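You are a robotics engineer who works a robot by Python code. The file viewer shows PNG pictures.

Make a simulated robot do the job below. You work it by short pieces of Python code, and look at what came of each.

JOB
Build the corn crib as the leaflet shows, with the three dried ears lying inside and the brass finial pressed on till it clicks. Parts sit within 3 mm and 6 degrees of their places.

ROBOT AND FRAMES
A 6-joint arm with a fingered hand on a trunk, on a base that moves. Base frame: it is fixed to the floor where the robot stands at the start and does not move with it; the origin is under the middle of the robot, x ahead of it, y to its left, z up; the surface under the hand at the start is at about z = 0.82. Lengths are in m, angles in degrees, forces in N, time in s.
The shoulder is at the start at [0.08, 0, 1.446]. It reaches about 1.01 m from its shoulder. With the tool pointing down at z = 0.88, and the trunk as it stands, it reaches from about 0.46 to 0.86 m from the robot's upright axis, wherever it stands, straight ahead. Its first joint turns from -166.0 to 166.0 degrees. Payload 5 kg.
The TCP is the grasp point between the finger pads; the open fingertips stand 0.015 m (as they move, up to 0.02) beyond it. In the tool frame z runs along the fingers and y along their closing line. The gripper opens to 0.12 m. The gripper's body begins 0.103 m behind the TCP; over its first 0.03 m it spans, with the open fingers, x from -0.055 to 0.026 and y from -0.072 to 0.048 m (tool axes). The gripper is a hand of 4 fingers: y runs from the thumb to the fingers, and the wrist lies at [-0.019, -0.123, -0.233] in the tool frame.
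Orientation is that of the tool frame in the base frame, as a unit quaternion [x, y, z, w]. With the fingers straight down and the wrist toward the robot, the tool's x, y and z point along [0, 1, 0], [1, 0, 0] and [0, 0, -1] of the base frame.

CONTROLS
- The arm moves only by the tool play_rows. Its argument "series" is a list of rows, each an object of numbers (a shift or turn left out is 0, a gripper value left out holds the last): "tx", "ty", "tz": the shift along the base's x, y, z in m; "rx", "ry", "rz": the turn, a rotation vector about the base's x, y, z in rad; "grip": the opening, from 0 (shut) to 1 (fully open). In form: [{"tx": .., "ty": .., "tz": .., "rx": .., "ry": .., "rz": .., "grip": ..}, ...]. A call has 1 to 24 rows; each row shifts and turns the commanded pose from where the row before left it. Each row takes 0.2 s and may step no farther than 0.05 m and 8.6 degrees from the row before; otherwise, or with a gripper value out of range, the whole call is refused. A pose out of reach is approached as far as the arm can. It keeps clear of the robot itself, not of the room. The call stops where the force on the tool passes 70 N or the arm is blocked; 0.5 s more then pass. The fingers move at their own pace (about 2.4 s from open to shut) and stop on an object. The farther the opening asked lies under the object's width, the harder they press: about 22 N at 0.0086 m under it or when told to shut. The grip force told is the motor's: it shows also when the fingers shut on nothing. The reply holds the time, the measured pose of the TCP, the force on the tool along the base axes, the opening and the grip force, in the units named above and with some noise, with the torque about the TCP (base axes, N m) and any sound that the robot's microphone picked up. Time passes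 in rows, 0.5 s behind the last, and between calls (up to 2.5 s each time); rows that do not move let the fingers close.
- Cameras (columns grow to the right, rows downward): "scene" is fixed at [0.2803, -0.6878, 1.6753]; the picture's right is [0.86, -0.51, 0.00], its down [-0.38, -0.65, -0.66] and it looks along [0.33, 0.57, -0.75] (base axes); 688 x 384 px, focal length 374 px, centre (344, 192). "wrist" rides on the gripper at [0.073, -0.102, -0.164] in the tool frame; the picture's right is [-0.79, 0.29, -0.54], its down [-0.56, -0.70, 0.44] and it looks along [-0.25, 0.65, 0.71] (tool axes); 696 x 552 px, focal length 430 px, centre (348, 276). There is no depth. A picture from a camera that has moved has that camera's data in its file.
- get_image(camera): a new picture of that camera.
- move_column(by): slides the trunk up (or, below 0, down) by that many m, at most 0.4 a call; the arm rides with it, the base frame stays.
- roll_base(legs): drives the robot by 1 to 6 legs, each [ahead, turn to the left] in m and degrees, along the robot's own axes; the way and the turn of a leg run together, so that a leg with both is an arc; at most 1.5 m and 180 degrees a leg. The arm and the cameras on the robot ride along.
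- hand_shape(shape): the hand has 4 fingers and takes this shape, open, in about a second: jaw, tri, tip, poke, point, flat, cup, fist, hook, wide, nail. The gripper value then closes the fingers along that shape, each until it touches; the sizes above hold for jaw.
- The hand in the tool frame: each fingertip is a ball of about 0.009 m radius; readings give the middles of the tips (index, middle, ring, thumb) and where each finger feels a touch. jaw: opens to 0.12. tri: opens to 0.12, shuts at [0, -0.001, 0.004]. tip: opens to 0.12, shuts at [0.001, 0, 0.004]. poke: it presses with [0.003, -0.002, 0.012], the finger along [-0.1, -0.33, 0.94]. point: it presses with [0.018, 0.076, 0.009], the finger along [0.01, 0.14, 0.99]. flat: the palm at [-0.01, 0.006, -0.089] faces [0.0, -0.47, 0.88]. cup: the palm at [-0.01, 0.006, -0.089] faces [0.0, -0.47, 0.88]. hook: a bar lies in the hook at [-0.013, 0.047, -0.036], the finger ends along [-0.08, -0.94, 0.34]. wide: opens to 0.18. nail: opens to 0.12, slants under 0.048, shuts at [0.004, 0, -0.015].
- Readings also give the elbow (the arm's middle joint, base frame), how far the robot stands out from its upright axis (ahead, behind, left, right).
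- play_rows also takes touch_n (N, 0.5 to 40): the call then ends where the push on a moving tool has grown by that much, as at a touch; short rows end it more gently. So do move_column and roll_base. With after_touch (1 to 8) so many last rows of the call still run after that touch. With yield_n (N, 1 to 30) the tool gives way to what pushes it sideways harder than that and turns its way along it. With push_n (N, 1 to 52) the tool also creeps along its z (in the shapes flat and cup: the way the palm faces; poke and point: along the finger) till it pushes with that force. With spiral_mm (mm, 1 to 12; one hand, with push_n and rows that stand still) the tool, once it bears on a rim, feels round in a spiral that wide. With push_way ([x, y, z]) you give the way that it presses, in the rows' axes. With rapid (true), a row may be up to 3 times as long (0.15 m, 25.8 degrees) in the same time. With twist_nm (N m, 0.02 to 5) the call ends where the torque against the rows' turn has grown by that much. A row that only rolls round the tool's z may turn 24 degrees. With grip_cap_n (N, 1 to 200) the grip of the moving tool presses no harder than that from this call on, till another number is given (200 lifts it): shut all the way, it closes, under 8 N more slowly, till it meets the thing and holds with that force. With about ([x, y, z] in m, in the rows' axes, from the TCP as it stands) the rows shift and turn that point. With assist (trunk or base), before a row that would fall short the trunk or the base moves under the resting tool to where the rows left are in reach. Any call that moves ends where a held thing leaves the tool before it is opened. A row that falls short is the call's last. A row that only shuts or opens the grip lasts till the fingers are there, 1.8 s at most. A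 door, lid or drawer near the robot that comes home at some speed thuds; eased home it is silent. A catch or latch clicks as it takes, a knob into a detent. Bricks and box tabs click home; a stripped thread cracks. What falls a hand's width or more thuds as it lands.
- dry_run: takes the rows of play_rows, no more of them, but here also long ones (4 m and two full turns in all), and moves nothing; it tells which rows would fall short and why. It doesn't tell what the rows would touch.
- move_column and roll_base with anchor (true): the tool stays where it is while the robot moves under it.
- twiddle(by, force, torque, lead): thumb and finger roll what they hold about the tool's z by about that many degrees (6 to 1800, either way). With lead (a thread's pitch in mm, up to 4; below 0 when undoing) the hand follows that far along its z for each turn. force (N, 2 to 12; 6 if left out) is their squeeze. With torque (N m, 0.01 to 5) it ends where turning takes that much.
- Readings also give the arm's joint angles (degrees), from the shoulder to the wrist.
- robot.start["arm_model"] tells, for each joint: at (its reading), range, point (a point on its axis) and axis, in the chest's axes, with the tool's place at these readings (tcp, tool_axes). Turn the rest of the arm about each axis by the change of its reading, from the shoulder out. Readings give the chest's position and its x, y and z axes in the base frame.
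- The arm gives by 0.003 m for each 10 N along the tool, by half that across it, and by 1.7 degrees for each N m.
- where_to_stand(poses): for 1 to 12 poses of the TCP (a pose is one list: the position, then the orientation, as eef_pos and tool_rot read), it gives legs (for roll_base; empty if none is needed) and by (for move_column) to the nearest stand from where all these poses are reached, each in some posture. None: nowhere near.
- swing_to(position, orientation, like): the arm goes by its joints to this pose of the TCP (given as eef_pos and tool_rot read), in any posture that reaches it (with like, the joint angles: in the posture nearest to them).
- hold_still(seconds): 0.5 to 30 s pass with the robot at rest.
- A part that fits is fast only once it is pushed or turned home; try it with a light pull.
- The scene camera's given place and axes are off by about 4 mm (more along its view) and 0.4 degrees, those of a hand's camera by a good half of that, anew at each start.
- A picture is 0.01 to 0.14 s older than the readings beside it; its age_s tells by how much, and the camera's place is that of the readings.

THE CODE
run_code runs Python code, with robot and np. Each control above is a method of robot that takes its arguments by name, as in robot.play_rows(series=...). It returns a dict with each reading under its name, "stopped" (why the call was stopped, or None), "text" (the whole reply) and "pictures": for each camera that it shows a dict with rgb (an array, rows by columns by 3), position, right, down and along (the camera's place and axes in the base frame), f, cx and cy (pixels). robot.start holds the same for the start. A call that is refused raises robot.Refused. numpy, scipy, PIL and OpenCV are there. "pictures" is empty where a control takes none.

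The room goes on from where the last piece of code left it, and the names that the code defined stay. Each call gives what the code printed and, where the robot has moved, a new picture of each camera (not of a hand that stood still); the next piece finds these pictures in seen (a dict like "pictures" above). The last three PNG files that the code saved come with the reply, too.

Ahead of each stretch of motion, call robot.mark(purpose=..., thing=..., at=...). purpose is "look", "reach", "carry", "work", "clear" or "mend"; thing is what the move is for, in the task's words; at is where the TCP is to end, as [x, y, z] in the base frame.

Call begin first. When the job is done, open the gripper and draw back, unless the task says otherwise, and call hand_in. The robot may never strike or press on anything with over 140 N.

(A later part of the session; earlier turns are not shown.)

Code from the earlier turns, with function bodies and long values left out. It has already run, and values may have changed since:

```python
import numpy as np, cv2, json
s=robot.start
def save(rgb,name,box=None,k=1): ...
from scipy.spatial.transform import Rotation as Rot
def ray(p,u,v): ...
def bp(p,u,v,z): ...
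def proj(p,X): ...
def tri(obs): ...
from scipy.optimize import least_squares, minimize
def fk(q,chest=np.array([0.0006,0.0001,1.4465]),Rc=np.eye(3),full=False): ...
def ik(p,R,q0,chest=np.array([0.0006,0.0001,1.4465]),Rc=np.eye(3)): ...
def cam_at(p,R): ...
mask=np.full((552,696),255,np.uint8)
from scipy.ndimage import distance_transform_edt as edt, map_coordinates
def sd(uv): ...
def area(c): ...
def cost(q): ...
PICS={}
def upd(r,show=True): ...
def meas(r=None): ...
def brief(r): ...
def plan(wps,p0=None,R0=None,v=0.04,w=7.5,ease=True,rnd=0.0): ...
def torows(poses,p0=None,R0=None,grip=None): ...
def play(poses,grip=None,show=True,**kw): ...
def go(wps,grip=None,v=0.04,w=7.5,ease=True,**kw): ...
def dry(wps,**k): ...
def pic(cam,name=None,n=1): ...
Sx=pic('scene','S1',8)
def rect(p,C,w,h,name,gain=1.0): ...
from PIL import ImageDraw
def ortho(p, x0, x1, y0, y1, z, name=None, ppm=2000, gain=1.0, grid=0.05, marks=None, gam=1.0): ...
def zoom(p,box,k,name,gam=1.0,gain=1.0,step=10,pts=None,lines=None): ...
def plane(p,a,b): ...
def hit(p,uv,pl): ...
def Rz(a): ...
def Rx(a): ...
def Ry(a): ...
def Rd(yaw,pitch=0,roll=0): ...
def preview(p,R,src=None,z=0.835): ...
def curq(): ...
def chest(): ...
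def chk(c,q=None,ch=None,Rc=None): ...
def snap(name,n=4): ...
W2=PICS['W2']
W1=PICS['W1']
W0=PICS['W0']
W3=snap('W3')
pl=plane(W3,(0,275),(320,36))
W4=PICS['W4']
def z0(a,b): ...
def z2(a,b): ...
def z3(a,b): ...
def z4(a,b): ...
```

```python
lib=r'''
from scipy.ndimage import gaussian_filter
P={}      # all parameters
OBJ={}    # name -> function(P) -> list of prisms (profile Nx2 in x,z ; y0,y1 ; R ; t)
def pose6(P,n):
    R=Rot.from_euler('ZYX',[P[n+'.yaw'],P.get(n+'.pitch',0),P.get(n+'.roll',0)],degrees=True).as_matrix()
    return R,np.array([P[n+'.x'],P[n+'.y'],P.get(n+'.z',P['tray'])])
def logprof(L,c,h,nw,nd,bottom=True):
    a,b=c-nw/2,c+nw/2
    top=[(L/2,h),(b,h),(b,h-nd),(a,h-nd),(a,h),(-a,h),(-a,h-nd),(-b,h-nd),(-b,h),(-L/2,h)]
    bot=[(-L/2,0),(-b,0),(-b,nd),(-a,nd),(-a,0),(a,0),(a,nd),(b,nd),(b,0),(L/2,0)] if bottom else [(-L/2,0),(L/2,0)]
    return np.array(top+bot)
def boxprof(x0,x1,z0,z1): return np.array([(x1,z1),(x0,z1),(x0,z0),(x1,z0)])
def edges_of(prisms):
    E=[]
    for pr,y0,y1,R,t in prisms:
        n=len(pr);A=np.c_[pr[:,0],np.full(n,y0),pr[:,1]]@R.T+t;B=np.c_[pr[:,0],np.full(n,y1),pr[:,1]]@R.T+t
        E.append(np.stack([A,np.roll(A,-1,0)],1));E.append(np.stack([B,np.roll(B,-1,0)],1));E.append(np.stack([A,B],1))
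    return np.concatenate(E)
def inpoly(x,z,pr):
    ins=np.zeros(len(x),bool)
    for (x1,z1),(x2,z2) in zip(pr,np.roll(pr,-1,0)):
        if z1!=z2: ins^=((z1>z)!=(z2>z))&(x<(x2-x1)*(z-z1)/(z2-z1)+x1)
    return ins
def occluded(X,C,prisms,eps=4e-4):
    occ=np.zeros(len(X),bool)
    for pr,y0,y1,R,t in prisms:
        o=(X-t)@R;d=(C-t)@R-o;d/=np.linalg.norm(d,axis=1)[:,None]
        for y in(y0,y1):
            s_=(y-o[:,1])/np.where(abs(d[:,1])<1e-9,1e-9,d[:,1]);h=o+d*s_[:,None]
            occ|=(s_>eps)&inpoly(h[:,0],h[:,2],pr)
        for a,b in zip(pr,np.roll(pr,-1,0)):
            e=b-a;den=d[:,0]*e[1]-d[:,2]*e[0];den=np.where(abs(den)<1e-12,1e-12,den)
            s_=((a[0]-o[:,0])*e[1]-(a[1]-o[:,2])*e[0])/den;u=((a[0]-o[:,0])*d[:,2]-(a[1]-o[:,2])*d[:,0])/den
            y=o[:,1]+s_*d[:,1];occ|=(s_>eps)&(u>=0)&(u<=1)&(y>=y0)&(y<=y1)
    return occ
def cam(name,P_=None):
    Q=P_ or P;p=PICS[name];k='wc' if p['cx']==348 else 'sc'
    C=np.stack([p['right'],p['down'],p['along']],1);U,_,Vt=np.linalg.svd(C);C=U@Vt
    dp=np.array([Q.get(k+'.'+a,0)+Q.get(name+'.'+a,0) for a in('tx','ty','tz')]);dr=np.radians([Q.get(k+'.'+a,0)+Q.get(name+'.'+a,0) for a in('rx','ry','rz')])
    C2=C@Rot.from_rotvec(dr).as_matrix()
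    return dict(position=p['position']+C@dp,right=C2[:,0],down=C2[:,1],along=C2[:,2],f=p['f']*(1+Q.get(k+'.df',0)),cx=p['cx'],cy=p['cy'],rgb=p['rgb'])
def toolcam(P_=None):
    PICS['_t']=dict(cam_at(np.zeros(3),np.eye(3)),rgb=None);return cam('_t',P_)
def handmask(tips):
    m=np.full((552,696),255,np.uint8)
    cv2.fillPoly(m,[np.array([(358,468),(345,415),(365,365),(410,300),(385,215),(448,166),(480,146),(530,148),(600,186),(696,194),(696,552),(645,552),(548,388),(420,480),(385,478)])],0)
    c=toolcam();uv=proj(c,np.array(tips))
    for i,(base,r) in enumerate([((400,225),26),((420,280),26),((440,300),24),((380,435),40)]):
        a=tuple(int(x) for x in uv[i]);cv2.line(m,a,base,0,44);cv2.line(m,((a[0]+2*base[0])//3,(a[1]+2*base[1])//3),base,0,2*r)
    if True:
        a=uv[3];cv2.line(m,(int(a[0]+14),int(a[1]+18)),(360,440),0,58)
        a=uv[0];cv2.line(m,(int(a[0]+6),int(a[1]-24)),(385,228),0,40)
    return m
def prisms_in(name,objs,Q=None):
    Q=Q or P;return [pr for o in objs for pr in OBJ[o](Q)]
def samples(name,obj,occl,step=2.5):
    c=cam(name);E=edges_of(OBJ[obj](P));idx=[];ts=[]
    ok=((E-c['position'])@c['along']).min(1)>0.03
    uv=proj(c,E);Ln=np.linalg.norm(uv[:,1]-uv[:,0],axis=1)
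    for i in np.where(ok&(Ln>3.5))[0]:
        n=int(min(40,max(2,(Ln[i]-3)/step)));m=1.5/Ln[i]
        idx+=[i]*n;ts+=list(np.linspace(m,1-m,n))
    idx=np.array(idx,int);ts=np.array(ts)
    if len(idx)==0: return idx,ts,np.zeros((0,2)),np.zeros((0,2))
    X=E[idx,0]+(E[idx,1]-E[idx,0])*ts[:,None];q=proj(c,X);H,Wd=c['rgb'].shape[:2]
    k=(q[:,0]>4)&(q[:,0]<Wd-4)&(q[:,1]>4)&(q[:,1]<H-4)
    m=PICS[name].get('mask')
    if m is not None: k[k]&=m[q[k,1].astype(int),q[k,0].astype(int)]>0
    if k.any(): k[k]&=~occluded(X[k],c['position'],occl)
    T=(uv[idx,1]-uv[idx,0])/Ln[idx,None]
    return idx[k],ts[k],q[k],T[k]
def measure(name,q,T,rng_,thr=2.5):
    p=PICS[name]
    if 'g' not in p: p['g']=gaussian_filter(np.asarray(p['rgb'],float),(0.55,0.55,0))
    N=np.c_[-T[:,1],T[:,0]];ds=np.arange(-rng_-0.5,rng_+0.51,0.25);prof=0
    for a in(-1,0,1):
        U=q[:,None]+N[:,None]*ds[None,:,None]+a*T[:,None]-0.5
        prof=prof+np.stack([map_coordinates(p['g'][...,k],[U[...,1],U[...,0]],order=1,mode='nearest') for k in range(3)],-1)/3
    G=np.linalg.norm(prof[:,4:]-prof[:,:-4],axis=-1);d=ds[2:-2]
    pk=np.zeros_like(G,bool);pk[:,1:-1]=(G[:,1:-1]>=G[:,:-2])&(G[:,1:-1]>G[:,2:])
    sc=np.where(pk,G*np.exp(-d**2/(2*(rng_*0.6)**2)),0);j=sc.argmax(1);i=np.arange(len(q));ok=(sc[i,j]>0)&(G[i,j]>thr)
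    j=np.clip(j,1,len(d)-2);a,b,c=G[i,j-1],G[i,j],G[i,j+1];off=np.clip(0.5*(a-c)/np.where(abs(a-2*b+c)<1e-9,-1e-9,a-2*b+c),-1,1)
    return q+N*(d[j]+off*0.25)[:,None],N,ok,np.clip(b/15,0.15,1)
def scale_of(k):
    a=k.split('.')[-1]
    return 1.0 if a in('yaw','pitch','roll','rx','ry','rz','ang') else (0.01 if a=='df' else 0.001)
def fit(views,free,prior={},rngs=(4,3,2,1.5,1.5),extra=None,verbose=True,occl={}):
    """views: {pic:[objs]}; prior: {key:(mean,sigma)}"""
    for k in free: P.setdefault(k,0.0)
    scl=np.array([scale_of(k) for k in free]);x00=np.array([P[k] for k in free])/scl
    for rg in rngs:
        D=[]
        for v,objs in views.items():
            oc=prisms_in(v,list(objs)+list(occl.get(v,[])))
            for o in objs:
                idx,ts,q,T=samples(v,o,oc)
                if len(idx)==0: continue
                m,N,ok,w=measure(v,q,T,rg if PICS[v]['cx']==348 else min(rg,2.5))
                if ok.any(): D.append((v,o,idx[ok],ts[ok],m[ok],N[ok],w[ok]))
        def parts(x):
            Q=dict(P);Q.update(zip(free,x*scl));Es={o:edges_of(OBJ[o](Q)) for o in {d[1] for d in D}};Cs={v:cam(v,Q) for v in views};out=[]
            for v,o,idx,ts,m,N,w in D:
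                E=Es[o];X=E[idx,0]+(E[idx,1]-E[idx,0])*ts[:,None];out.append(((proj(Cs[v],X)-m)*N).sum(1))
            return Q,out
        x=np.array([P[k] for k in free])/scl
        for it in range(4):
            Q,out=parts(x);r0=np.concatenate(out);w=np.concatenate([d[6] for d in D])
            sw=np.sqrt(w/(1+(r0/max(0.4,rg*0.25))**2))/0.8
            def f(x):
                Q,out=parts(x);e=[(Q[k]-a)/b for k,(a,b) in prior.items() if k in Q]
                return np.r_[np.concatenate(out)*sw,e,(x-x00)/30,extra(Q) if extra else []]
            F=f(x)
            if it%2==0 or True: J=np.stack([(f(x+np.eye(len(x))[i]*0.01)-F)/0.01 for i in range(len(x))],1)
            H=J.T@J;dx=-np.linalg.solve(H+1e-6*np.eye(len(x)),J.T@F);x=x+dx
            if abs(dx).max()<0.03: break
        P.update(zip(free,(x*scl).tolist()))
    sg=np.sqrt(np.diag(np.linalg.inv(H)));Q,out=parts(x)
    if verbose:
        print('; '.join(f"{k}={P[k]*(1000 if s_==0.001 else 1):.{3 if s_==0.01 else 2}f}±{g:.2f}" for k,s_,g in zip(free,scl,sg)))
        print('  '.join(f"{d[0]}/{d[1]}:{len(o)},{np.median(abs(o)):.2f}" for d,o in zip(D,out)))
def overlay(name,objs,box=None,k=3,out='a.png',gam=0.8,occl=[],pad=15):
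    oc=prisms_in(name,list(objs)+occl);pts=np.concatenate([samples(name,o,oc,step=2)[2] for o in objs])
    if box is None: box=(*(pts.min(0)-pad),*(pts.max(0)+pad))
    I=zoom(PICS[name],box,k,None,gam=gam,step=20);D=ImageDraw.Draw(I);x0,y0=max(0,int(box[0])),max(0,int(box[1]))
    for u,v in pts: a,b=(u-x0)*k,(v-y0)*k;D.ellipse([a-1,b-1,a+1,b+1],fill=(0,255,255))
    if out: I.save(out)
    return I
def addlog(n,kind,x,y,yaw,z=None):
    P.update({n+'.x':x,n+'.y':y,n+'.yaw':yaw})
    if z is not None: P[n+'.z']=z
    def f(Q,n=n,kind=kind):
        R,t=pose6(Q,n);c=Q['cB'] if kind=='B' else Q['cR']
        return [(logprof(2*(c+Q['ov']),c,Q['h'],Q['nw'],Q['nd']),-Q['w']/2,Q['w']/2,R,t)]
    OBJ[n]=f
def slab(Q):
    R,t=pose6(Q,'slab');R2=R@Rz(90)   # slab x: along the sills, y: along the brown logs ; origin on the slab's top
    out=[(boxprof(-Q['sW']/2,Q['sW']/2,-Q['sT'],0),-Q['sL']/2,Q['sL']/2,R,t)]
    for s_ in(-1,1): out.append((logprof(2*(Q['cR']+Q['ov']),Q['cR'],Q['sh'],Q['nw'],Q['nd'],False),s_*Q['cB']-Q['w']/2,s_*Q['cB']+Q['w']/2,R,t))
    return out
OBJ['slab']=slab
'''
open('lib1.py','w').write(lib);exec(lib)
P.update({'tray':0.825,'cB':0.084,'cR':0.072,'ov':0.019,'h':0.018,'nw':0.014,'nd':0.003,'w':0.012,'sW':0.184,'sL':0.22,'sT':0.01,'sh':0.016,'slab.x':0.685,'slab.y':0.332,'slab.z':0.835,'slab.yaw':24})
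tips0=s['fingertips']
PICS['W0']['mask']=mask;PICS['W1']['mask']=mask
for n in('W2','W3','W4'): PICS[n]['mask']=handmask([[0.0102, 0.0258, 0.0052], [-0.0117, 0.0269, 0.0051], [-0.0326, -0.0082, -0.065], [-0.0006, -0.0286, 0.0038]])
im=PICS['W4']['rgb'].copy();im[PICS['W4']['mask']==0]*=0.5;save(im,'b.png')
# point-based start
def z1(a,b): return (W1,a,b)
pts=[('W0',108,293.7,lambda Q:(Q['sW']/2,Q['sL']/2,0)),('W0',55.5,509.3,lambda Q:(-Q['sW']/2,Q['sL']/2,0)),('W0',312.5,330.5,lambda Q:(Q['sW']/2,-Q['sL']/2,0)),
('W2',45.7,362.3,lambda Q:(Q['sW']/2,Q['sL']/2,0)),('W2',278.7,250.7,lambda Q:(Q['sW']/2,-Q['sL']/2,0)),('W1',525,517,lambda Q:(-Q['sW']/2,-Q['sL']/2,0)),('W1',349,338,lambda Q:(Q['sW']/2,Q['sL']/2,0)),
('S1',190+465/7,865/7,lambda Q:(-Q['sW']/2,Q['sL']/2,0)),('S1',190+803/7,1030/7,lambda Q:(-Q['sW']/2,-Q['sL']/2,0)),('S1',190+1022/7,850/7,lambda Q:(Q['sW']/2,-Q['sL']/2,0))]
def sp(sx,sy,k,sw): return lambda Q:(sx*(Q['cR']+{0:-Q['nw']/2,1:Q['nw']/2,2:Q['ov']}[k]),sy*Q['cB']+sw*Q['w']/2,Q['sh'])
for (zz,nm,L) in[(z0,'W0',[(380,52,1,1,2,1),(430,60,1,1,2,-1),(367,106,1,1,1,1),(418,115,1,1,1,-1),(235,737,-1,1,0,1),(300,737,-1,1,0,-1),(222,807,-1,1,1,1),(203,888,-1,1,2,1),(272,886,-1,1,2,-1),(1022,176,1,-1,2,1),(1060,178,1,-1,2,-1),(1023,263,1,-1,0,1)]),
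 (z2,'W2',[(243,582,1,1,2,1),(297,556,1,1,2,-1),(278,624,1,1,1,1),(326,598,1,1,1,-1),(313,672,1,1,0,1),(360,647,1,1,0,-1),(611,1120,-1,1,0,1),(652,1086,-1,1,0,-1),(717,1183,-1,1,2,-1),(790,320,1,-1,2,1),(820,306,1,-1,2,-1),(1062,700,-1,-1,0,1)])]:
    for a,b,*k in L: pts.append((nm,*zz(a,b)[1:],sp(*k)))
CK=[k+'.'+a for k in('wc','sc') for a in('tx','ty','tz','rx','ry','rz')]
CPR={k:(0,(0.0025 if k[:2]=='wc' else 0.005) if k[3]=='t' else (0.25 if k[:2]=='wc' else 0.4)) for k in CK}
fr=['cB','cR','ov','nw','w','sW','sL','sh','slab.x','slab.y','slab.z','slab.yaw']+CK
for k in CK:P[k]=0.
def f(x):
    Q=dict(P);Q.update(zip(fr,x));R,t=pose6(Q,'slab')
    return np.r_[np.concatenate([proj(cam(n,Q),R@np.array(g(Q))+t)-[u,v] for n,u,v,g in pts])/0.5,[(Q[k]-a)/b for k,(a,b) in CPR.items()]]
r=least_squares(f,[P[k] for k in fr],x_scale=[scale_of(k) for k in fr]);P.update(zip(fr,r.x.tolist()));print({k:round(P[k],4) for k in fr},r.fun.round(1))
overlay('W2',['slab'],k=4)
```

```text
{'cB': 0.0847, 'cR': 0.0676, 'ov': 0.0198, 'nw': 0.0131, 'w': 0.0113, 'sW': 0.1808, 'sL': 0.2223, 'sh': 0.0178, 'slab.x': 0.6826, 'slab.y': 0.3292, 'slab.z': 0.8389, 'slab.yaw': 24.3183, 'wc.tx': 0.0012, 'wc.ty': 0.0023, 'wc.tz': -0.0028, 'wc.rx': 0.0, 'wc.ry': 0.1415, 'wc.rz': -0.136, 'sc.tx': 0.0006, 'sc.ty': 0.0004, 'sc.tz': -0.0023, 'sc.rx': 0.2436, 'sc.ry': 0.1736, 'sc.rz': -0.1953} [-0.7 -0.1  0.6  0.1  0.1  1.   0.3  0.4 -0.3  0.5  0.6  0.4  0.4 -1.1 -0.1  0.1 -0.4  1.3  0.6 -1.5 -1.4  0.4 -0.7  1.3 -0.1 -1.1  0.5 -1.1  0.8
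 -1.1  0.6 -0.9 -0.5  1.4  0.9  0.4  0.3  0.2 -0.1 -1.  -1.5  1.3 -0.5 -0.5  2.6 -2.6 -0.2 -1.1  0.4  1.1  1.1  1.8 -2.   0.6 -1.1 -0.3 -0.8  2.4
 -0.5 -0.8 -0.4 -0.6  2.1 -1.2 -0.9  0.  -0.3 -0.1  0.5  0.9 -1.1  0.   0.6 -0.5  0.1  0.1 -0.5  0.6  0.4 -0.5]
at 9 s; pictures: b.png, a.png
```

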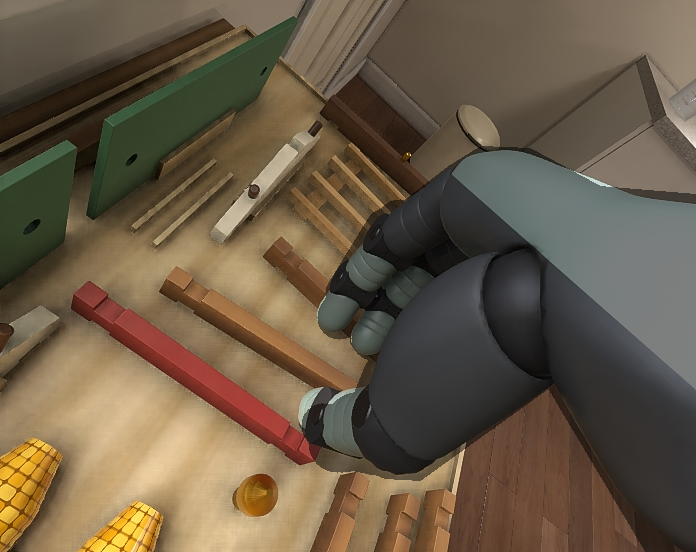

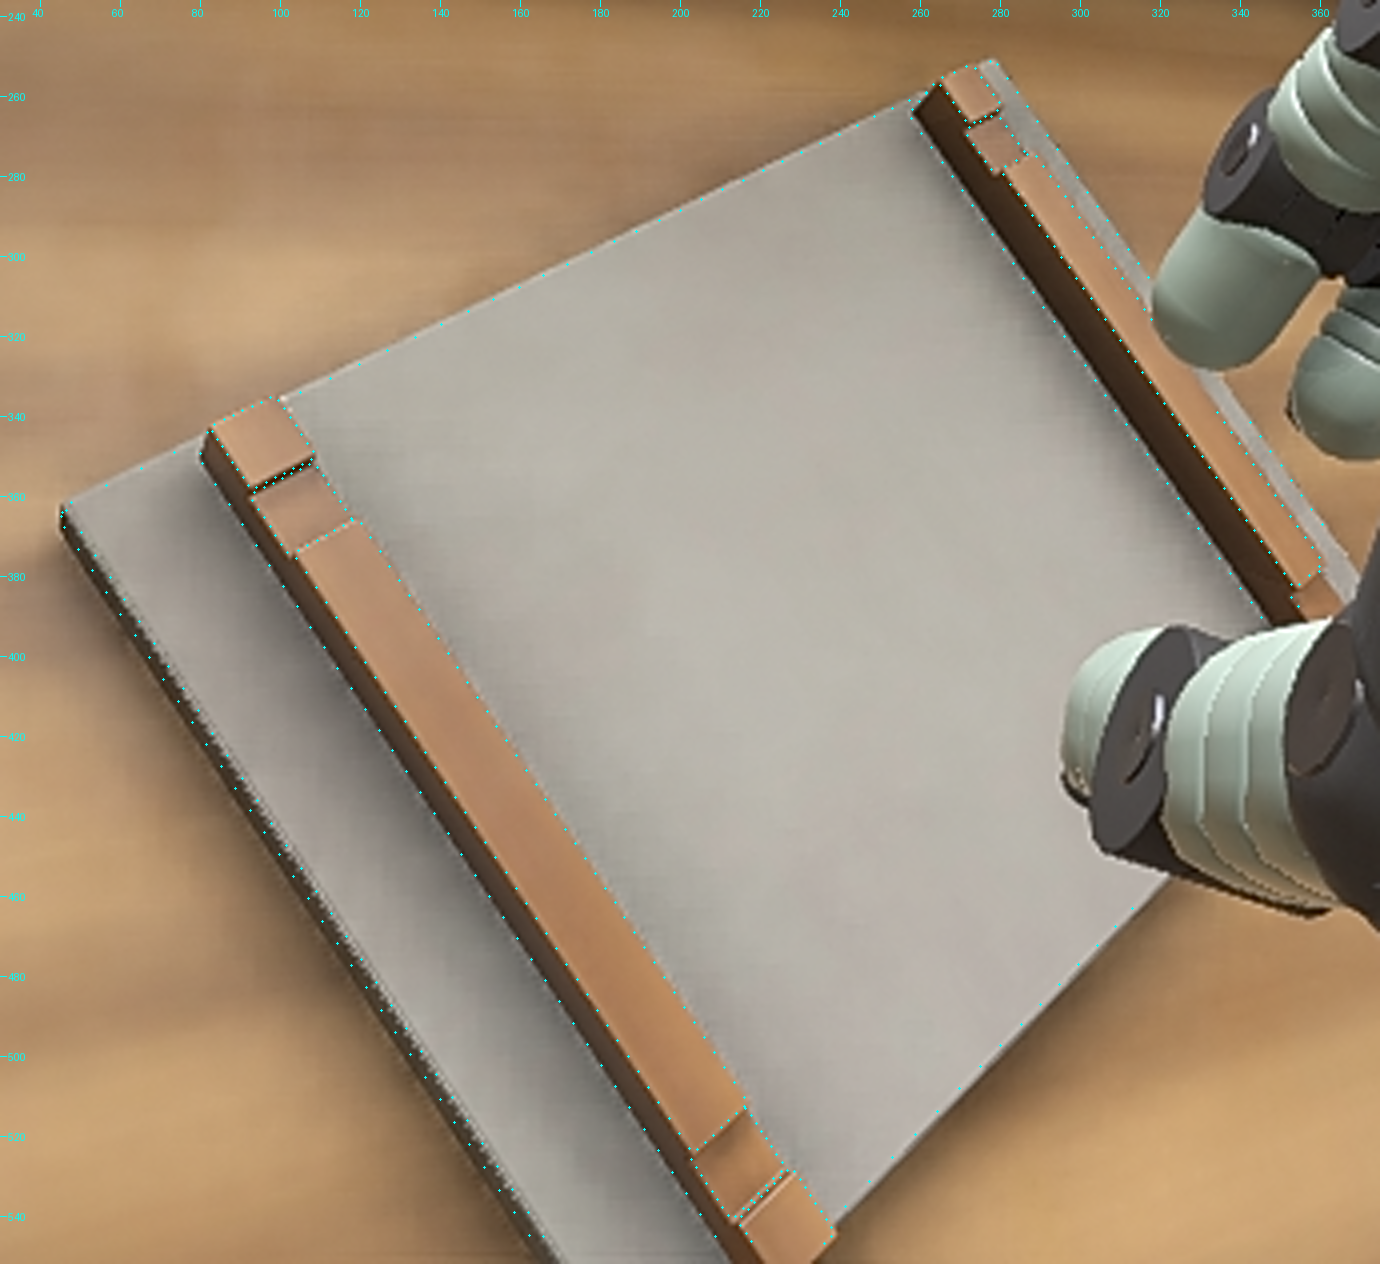

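```python
P['tray']=0.831;P['h']=0.018
def zs(a,b): return ('S1',250+a/5,120+b/5)
def z3(a,b): return ('W3',a/3,60+b/3)
def z4(a,b): return ('W4',a/3,b/3)
def BP(o,z): return bp(cam(o[0]),o[1],o[2],z)
for n,a,b in [('B1',zs(122,350),zs(268,598)),('B2',zs(172,308),zs(308,553)),('B3',zs(233,277),zs(372,508)),('B4',zs(375,598),z4(516,816)),('B5',zs(340,686),z4(831,721)),('R1',zs(432,481),z4(244,864)),('R2',zs(418,765),zs(555,1088)),('R3',z3(975,1012),z3(413,597)),('R4',z3(455,547),z3(803,243)),('B6',z3(845,222),z3(1066,26))]:
    A,B=BP(a,0.849),BP(b,0.849);d=B-A;m=(A+B)/2;yaw=np.degrees(np.arctan2(d[1],d[0]));print(n,m,round(yaw,1),np.linalg.norm(d).round(4))
    addlog(n,n[0],m[0],m[1],yaw)
def addpanel(n,x,y,yaw):
    P.update({n+'.x':x,n+'.y':y,n+'.yaw':yaw,n+'.roll':0.})
    def f(Q,n=n):
        R,t=pose6(Q,n);return [(boxprof(-Q['pL']/2,Q['pL']/2,0,Q['pH']),-Q['pT']/2,Q['pT']/2,R,t)]
    OBJ[n]=f
P.update(pL=0.22,pH=0.088,pT=0.005)
for n,a,b in [('P1',z3(708,512),z4(217,433)),('P2',z4(327,368),z4(888,52))]:
    A,B=BP(a,0.919),BP(b,0.919);d=B-A;m=(A+B)/2;yaw=np.degrees(np.arctan2(d[1],d[0]));print(n,m,round(yaw,1),np.linalg.norm(d).round(4));addpanel(n,m[0],m[1],yaw)
print(BP(z4(272,652),0.831),BP(z4(770,293),0.831),BP(z3(587,690),0.831))
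LOGS=['B1','B2','B3','B4','B5','B6','R1','R2','R3','R4']
overlay('W4',LOGS+['P1','P2'],box=(0,0,480,552),k=2.6);overlay('W3',LOGS+['P1','P2'],box=(80,20,540,520),k=2.8,out='b.png');overlay('S1',LOGS+['P1','P2','slab'],k=5,out='c.png')
```

```text
B1 [ 0.4787 -0.0457  0.849 ] -91.0 0.2034
B2 [ 0.5146 -0.0296  0.849 ] -93.3 0.2047
B3 [ 0.5585 -0.0223  0.849 ] -93.0 0.2004
B4 [ 0.6302 -0.1754  0.849 ] 0.3 0.2079
B5 [ 0.5873 -0.2329  0.849 ] -10.1 0.2082
R1 [ 0.6786 -0.1279  0.849 ] -3.5 0.1748
R2 [ 0.4842 -0.3594  0.849 ] -98.7 0.1716
R3 [0.768  0.0785 0.849 ] -3.3 0.174
R4 [ 0.8504 -0.0316  0.849 ] -93.7 0.175
B6 [ 0.8318 -0.2515  0.849 ] -93.8 0.219
P1 [ 0.8059 -0.0528  0.919 ] -92.8 0.2179
P2 [ 0.7946 -0.2982  0.919 ] -92.7 0.2238
[ 0.7981 -0.185   0.831 ] [ 0.7856 -0.4036  0.831 ] [0.8106 0.0579 0.831 ]
at 9 s; pictures: a.png, b.png, c.png
```

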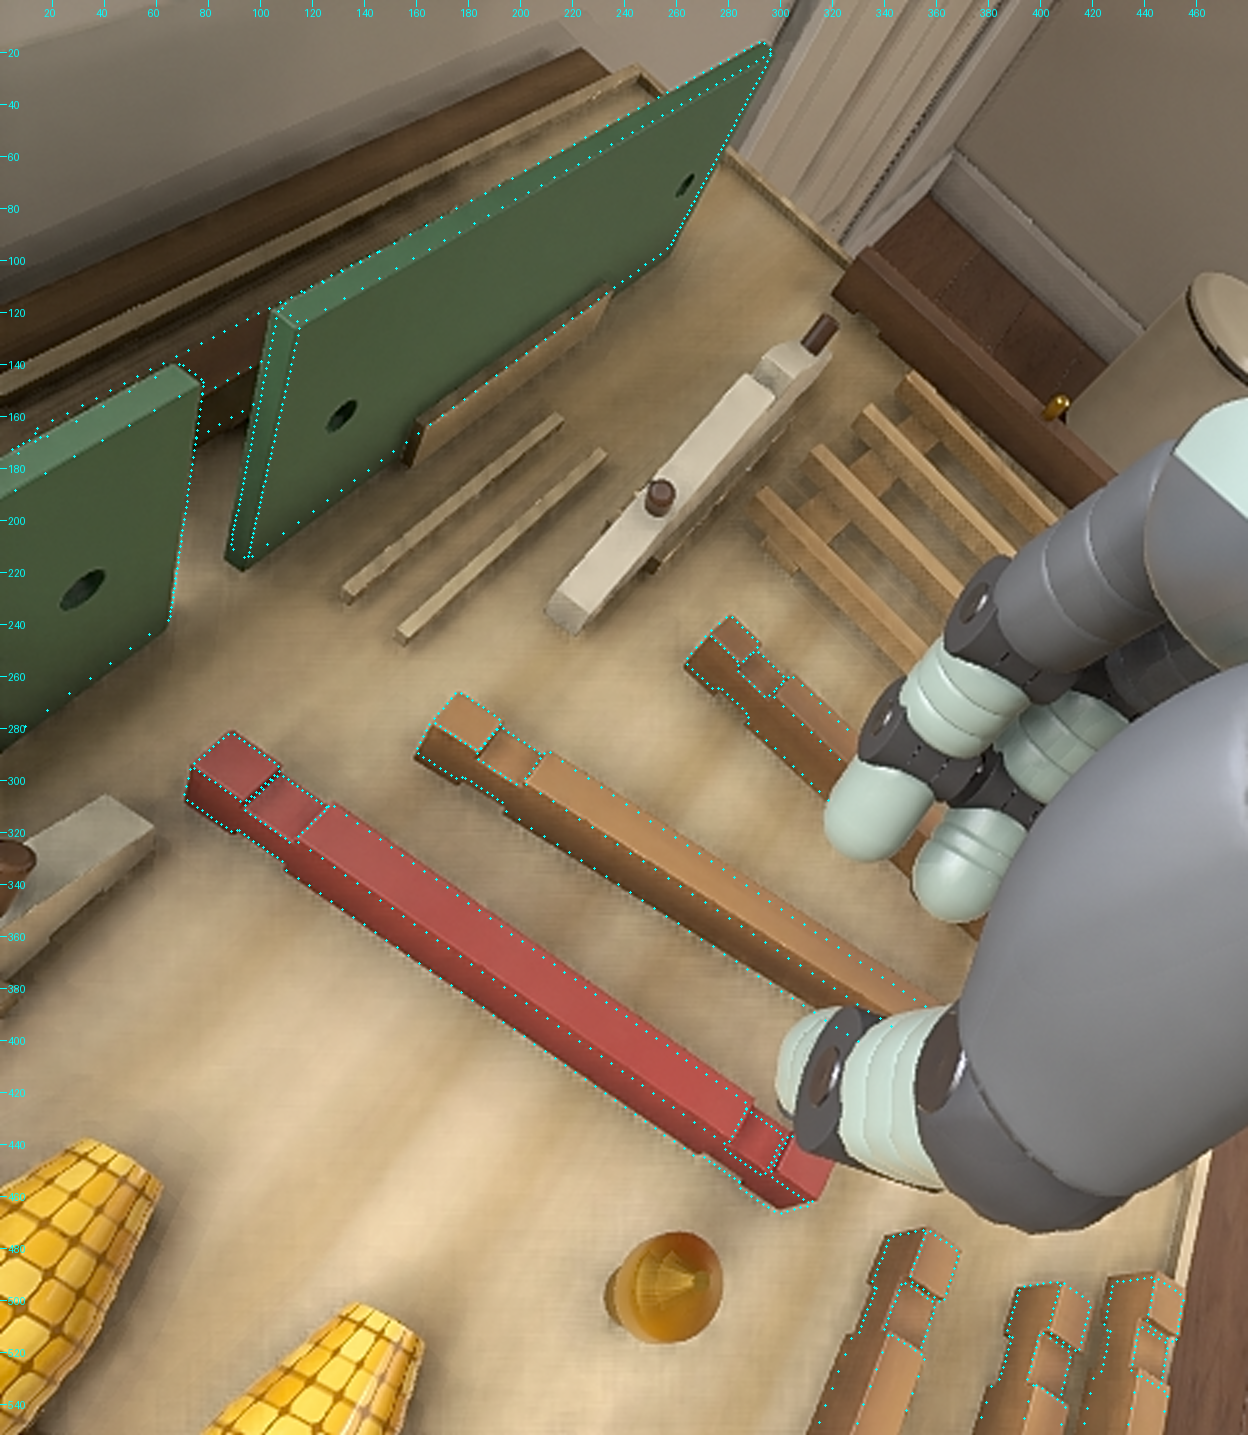

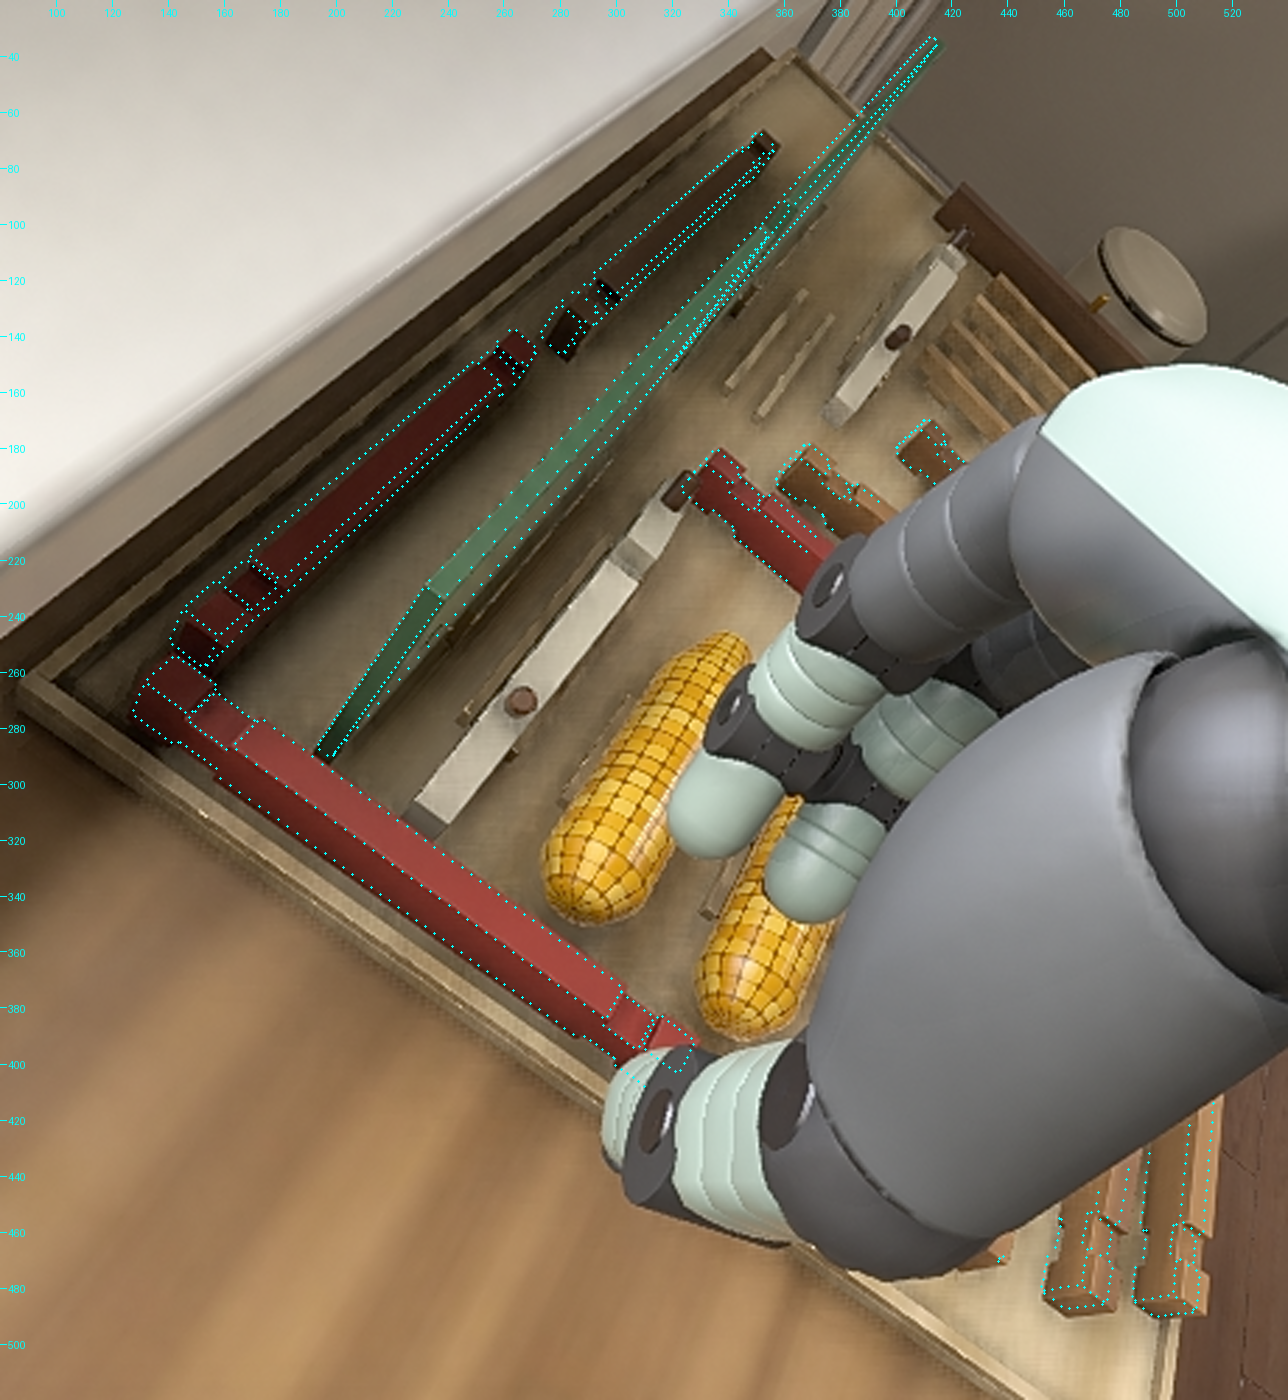

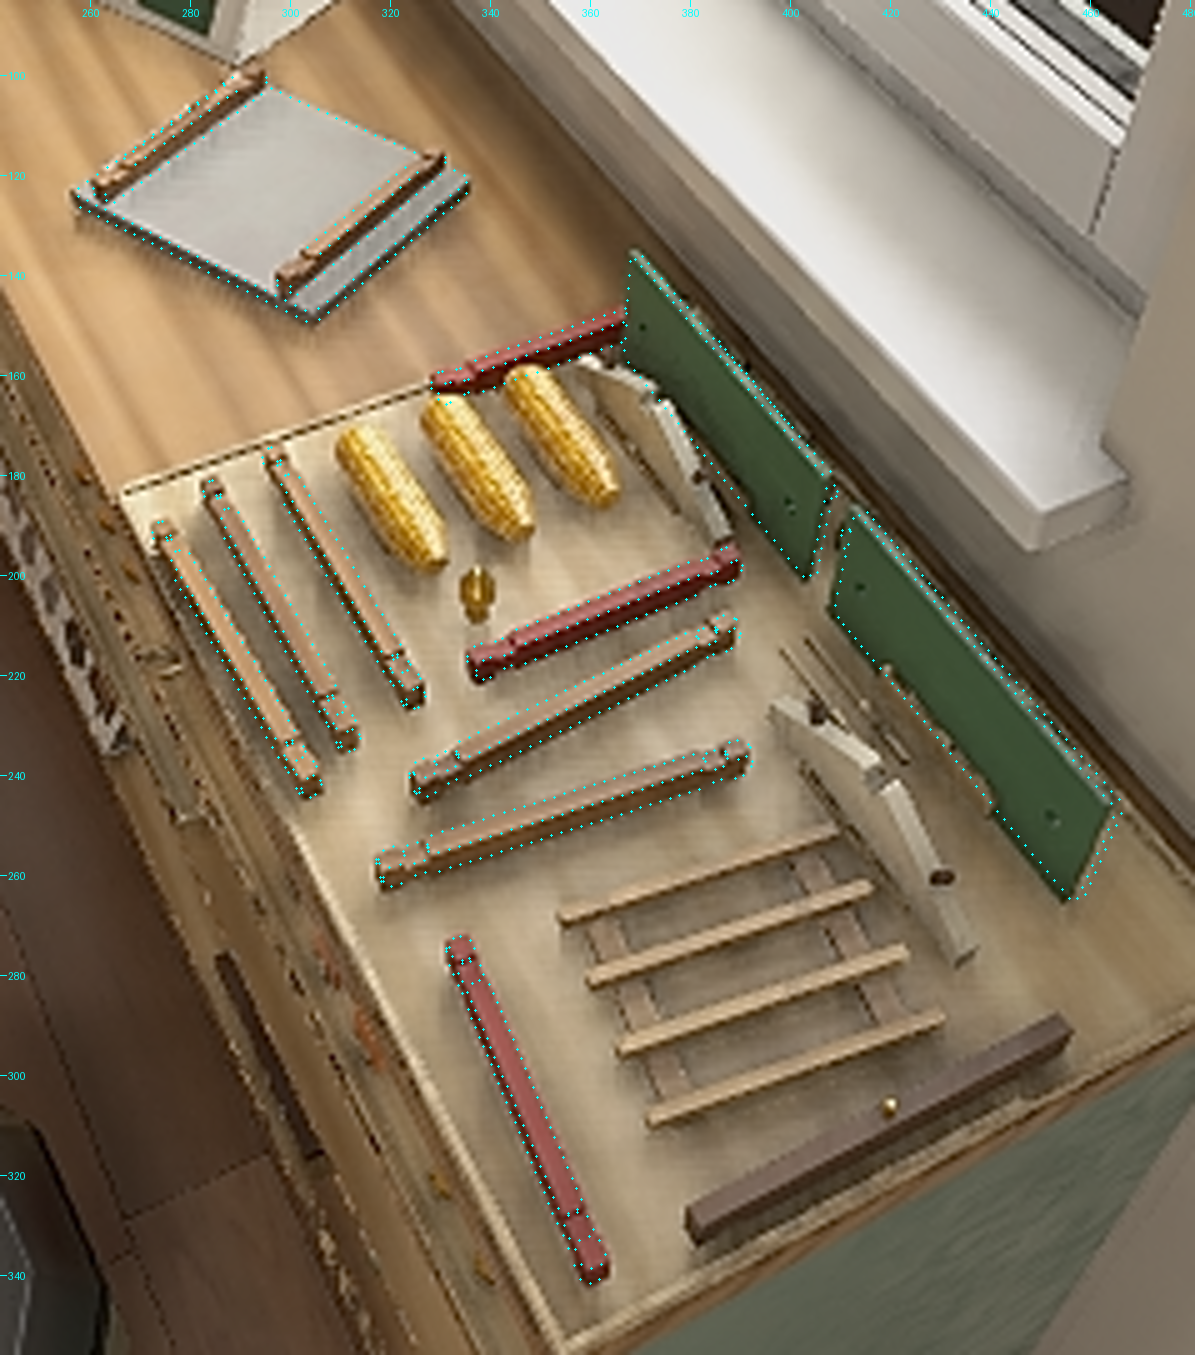

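```python
import time
t0=time.time()
P['B6.y']-=0.004;P['R4.y']-=0.002;P['sT']=0.008
VW={'S1':['slab','P1','P2','B1','B2','B3','B4','B5','R1','R2','R3'],'W0':['slab','P1','P2','R1'],'W1':['slab'],'W2':['slab','B1','B2','B3'],'W3':['P1','P2','B1','B2','B4','B5','B6','R1','R3','R4'],'W4':['P1','P2','B1','B2','B3','B4','B5','R1']}
m=mask.copy();cv2.fillPoly(m,[np.array([(420,484),(552,386),(585,440),(610,485),(660,535),(690,552),(385,552),(392,490)])],255);PICS['W0']['mask']=m
for n in('W2','W3','W4'): cv2.circle(PICS[n]['mask'],(318,412),26,0,-1)
DIM=['tray','cB','cR','ov','nw','nd','h','w','sW','sL','sh','sT','pL','pH','pT']
OB=[o+'.'+a for o in LOGS+['P1','P2','slab'] for a in('x','y','yaw')]+['slab.z','P1.roll','P2.roll']
def picprior(names,t=0.0004,r=0.08): return {n+'.'+a:(0,t if a[0]=='t' else r) for n in names for a in('tx','ty','tz','rx','ry','rz')}
PP=picprior(['W0','W1','W2','W3','W4'])
fit(VW,DIM+OB+CK+list(PP),{**CPR,**PP},rngs=(4,3,2,1.5))
print(time.time()-t0)
overlay('W4',LOGS+['P1','P2'],box=(40,220,400,480),k=4);overlay('W2',['slab'],k=4,out='b.png')
```

```text
tray=828.06±2.06; cB=85.08±0.15; cR=68.03±0.14; ov=19.83±0.08; nw=13.41±0.09; nd=4.02±0.09; h=21.23±0.11; w=11.75±0.04; sW=182.85±0.36; sL=223.40±0.41; sh=18.00±0.20; sT=0.81±0.54; pL=219.61±0.54; pH=91.24±0.28; pT=5.78±0.07; B1.x=480.54±0.63; B1.y=-46.50±0.63; B1.yaw=-90.68±0.12; B2.x=515.63±0.61; B2.y=-28.83±0.62; B2.yaw=-93.07±0.11; B3.x=560.87±0.62; B3.y=-21.98±0.62; B3.yaw=-93.18±0.11; B4.x=630.81±0.80; B4.y=-176.84±0.80; B4.yaw=1.82±0.13; B5.x=587.62±0.86; B5.y=-233.47±0.88; B5.yaw=-8.98±0.20; B6.x=832.16±1.08; B6.y=-251.46±1.15; B6.yaw=-93.22±0.14; R1.x=679.57±0.78; R1.y=-128.51±0.78; R1.yaw=-2.95±0.12; R2.x=486.89±1.06; R2.y=-360.35±1.16; R2.yaw=-98.22±0.27; R3.x=770.26±0.75; R3.y=78.73±0.76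; R3.yaw=-2.85±0.12; R4.x=850.42±0.90; R4.y=-29.18±0.91; R4.yaw=-93.02±0.13; P1.x=807.31±0.86; P1.y=-51.28±0.85; P1.yaw=-92.90±0.10; P2.x=794.74±1.11; P2.y=-294.73±1.09; P2.yaw=-92.93±0.11; slab.x=683.83±0.65; slab.y=330.01±0.73; slab.yaw=24.31±0.10; slab.z=837.02±2.08; P1.roll=0.05±0.10; P2.roll=-0.01±0.11; wc.tx=0.30±1.27; wc.ty=1.91±1.09; wc.tz=-1.89±1.40; wc.rx=0.01±0.07; wc.ry=-0.03±0.07; wc.rz=-0.14±0.08; sc.tx=0.54±2.42; sc.ty=-1.32±2.05; sc.tz=-2.38±2.23; sc.rx=0.14±0.09; sc.ry=0.28±0.12; sc.rz=-0.39±0.11; W0.tx=0.22±0.36; W0.ty=-0.14±0.36; W0.tz=-0.11±0.32; W0.rx=0.06±0.06; W0.ry=0.08±0.05; W0.rz=-0.02±0.05; W1.tx=0.06±0.38; W1.ty=0.12±0.38; W1.tz=0.00±0.40; W1.rx=-0.04±0.06; W1.ry=0.02±0.06; W1.rz=-0.01±0.08; W2.tx=-0.30±0.34; W2.ty=0.07±0.34; W2.tz=-0.05±0.29; W2.rx=-0.00±0.05; W2.ry=-0.00±0.05; W2.rz=0.02±0.05; W3.tx=-0.27±0.35; W3.ty=0.02±0.35; W3.tz=0.57±0.32; W3.rx=0.05±0.05; W3.ry=-0.07±0.05; W3.rz=-0.01±0.05; W4.tx=0.30±0.35; W4.ty=-0.03±0.35; W4.tz=-0.45±0.36; W4.rx=-0.07±0.06; W4.ry=-0.04±0.06; W4.rz=0.00±0.05
S1/slab:179,0.18  S1/P1:84,0.14  S1/P2:109,0.10  S1/B1:80,0.17  S1/B2:81,0.17  S1/B3:78,0.08  S1/B4:106,0.08  S1/B5:110,0.09  S1/R1:72,0.04  S1/R2:101,0.10  S1/R3:47,0.13  W0/slab:521,0.21  W0/P1:111,0.06  W0/P2:96,0.24  W0/R1:48,0.18  W1/slab:75,0.19  W2/slab:480,0.17  W2/B1:120,0.11  W2/B2:123,0.12  W2/B3:116,0.15  W3/P1:208,0.15  W3/P2:152,0.33  W3/B1:77,0.18  W3/B2:60,0.13  W3/B4:44,0.11  W3/B5:24,0.21  W3/B6:124,0.19  W3/R1:64,0.09  W3/R3:199,0.08  W3/R4:192,0.15  W4/P1:61,0.18  W4/P2:233,0.18  W4/B1:77,0.14  W4/B2:75,0.12  W4/B3:79,0.20  W4/B4:161,0.14  W4/B5:78,0.15  W4/R1:249,0.09
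28.84124493598938
at 9 s; pictures: a.png, b.png
```

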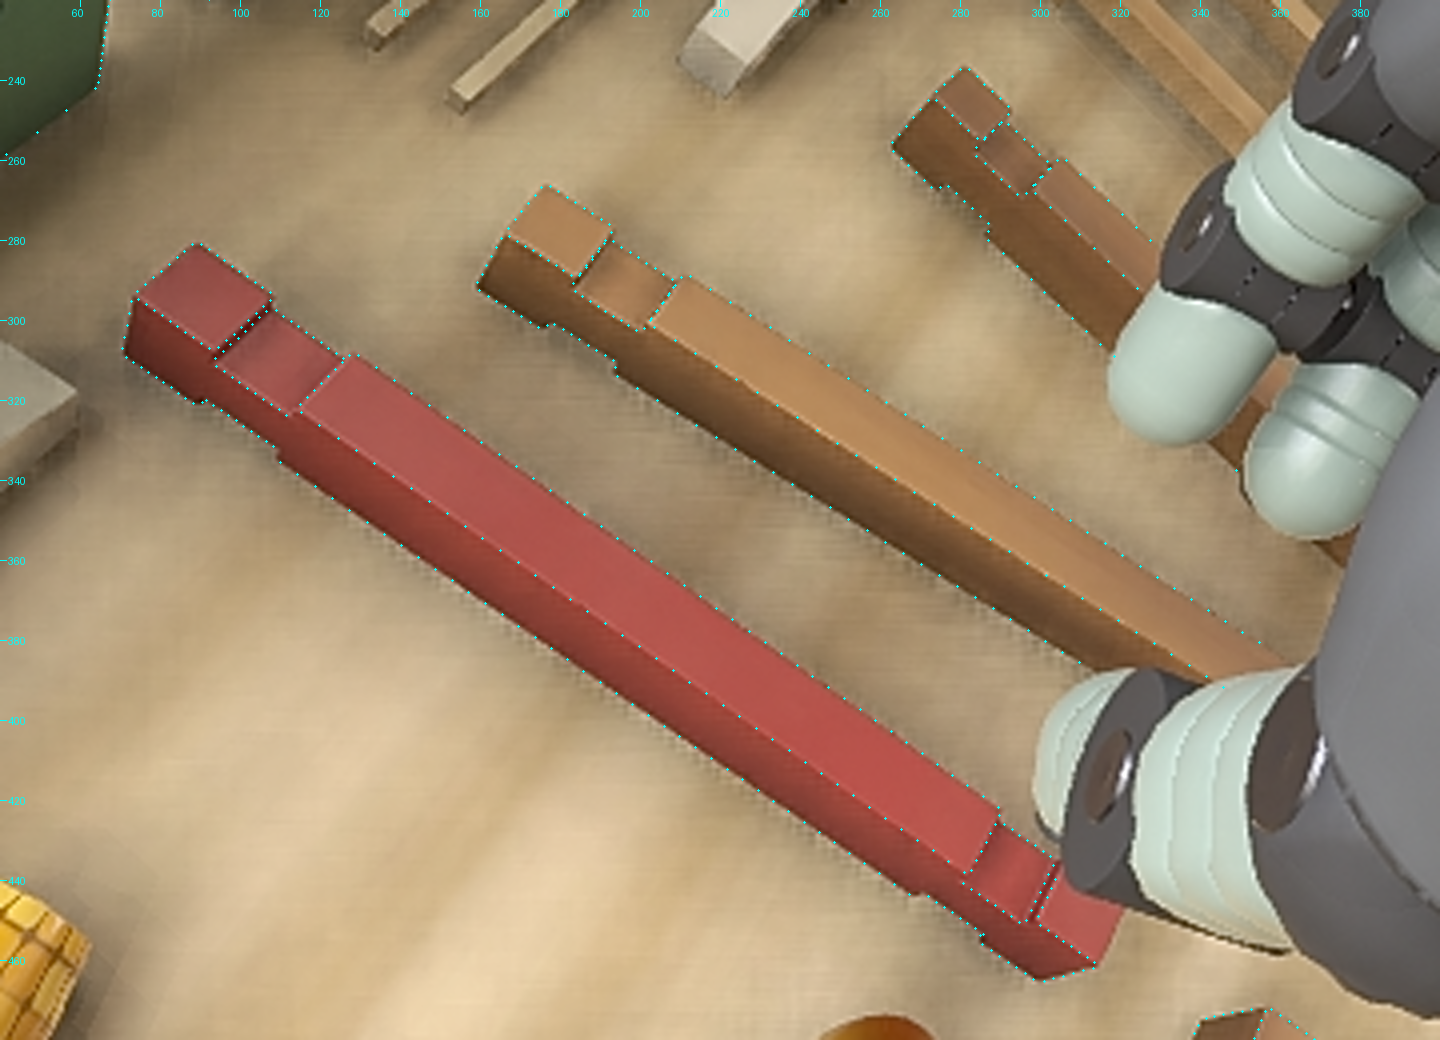

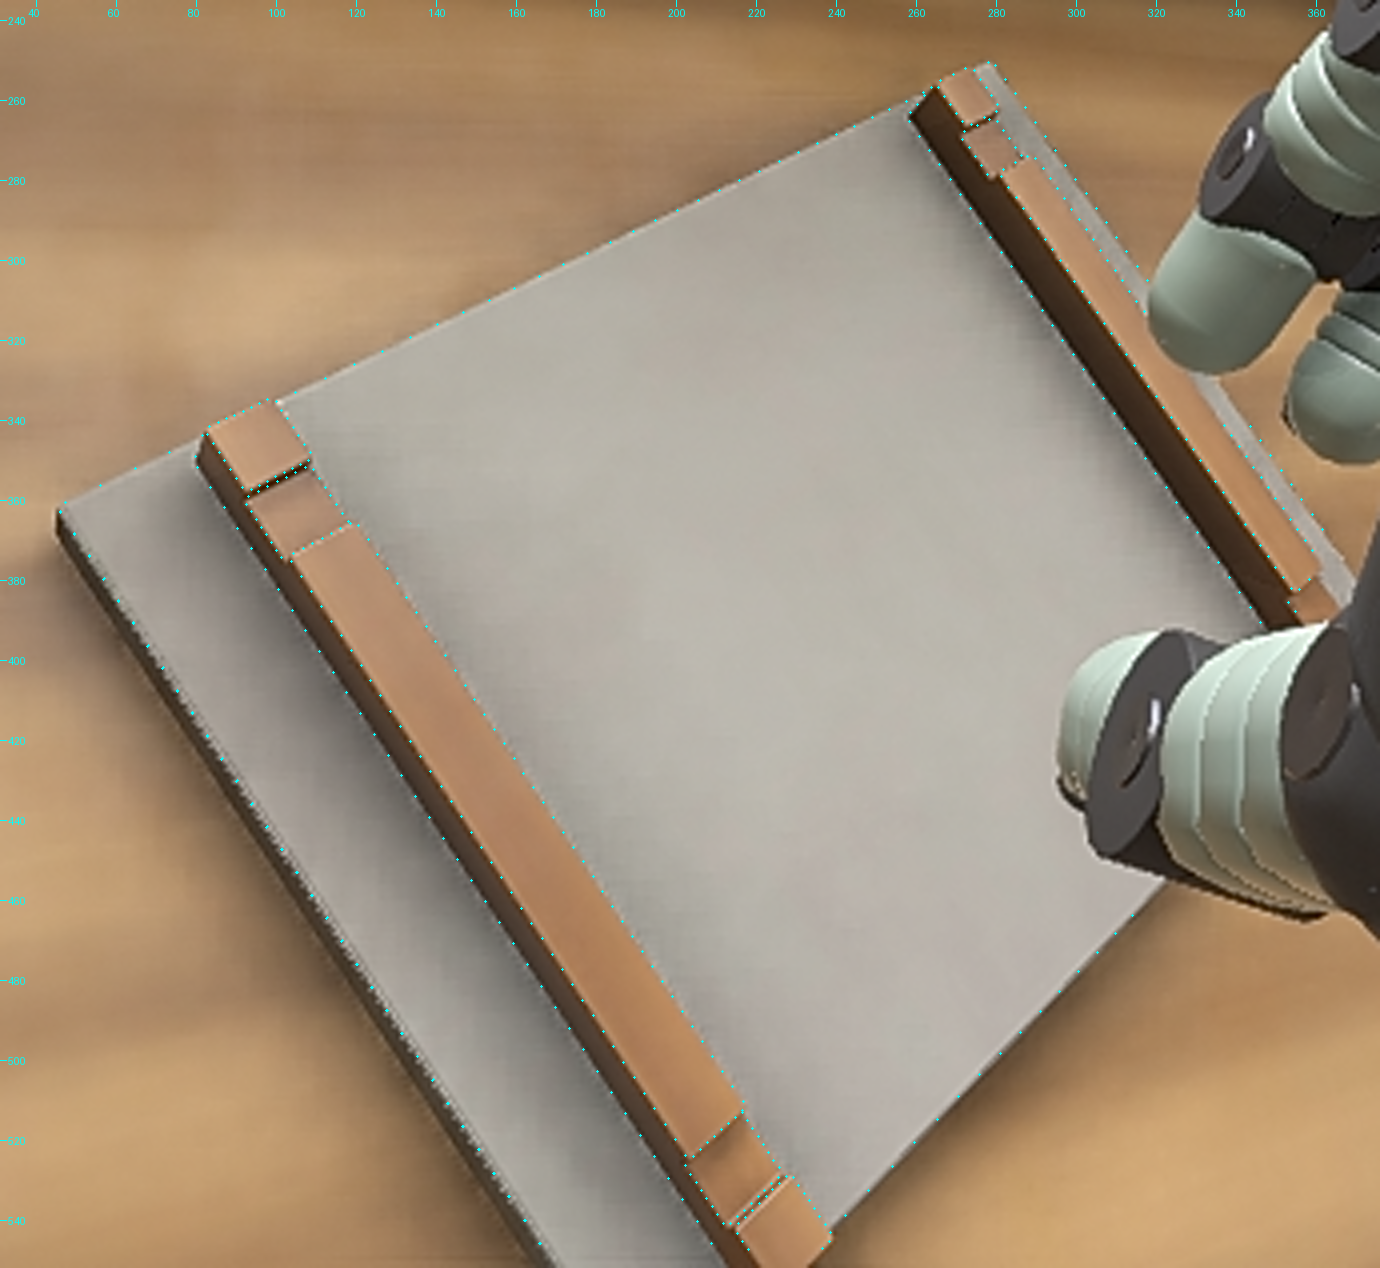

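```python
P['sT']=0.009
def TR(*obs): 
    X,e=tri([(cam(n),u,v) for n,u,v in obs]);return X,np.abs(e).max()
def zb(a,b): return ('S1',320+a/8,125+b/8)
def za(a,b): return ('W0',470+a/8,430+b/8)
for n,o in dict(g2peg1=[z4(762,568),z3(1205,235),zb(678,812)],g2peg2=[z4(957,369),z3(1272,129),zb(890,1080)],g2end=[z4(657,693),zb(625,800)],g2ap1=[z4(880,445),zb(770,900)],g2ap2=[z4(893,420),zb(800,935)],
   g1peg1=[z3(798,630),('S1',364.5,156.5)],g1peg2=[z3(977,392),za(517,480),zb(492,440)],g1ap1=[z3(912,490),za(283,265)],g1ap2=[z3(926,463),za(345,305)],g1end=[z4(150,935),za(458,520)],
   fin=[z4(0,0),z4(0,0)][:0]+[('W4',270.5,493),zb(139,588)],pin=[z4(1226,463),zs(850,928)],ridge=[z4(995,290),zs(1026,848)]).items():
    print(n,*TR(*o))
for pn,pts_ in (('P2',[z4(394,480),z4(791,214)]),('P1',[z4(95,680),za(718,434),('S1',370.5,150.7)])):
    R,t=pose6(P,pn)
    for nme,u,v in pts_:
        X=hit(cam(nme),(u,v),(R[:,1],t-R[:,1]*P['pT']/2));print(pn,(X-t)@R)
zoom(PICS['W4'],(190,80,440,260),6,'a.png');zoom(PICS['W3'],(200,150,360,330),7,'b.png',gam=0.7);zoom(PICS['S1'],(345,215,470,340),10,'c.png',gam=0.8)
```

```text
g2peg1 [ 0.7279 -0.2593  0.8692] 0.5
g2peg2 [ 0.7221 -0.3768  0.8705] 1.1
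g2end [ 0.7301 -0.2304  0.8401] 0.2
g2ap1 [ 0.7241 -0.3097  0.8831] 0.2
g2ap2 [ 0.7256 -0.3243  0.881 ] 0.5
g1peg1 [0.78   0.0285 0.8665] 1.6
g1peg2 [ 0.7714 -0.0869  0.8708] 1.7
g1ap1 [ 0.7752 -0.0208  0.883 ] 0.4
g1ap2 [ 0.7758 -0.0351  0.8818] 0.2
g1end [ 0.7751 -0.1141  0.8399] 8.0
fin [ 0.6189 -0.084   0.8698] 0.1
pin [ 0.6262 -0.4556  0.8632] 0.0
ridge [ 0.7305 -0.4622  0.8507] 0.1
P2 [-0.0852 -0.0029  0.046 ]
P2 [ 0.0853 -0.0029  0.0461]
P1 [ 0.0847 -0.0029  0.0458]
P1 [ 0.0846 -0.0029  0.046 ]
P1 [-0.0874 -0.0029  0.0446]
at 9 s; pictures: a.png, b.png, c.png
```

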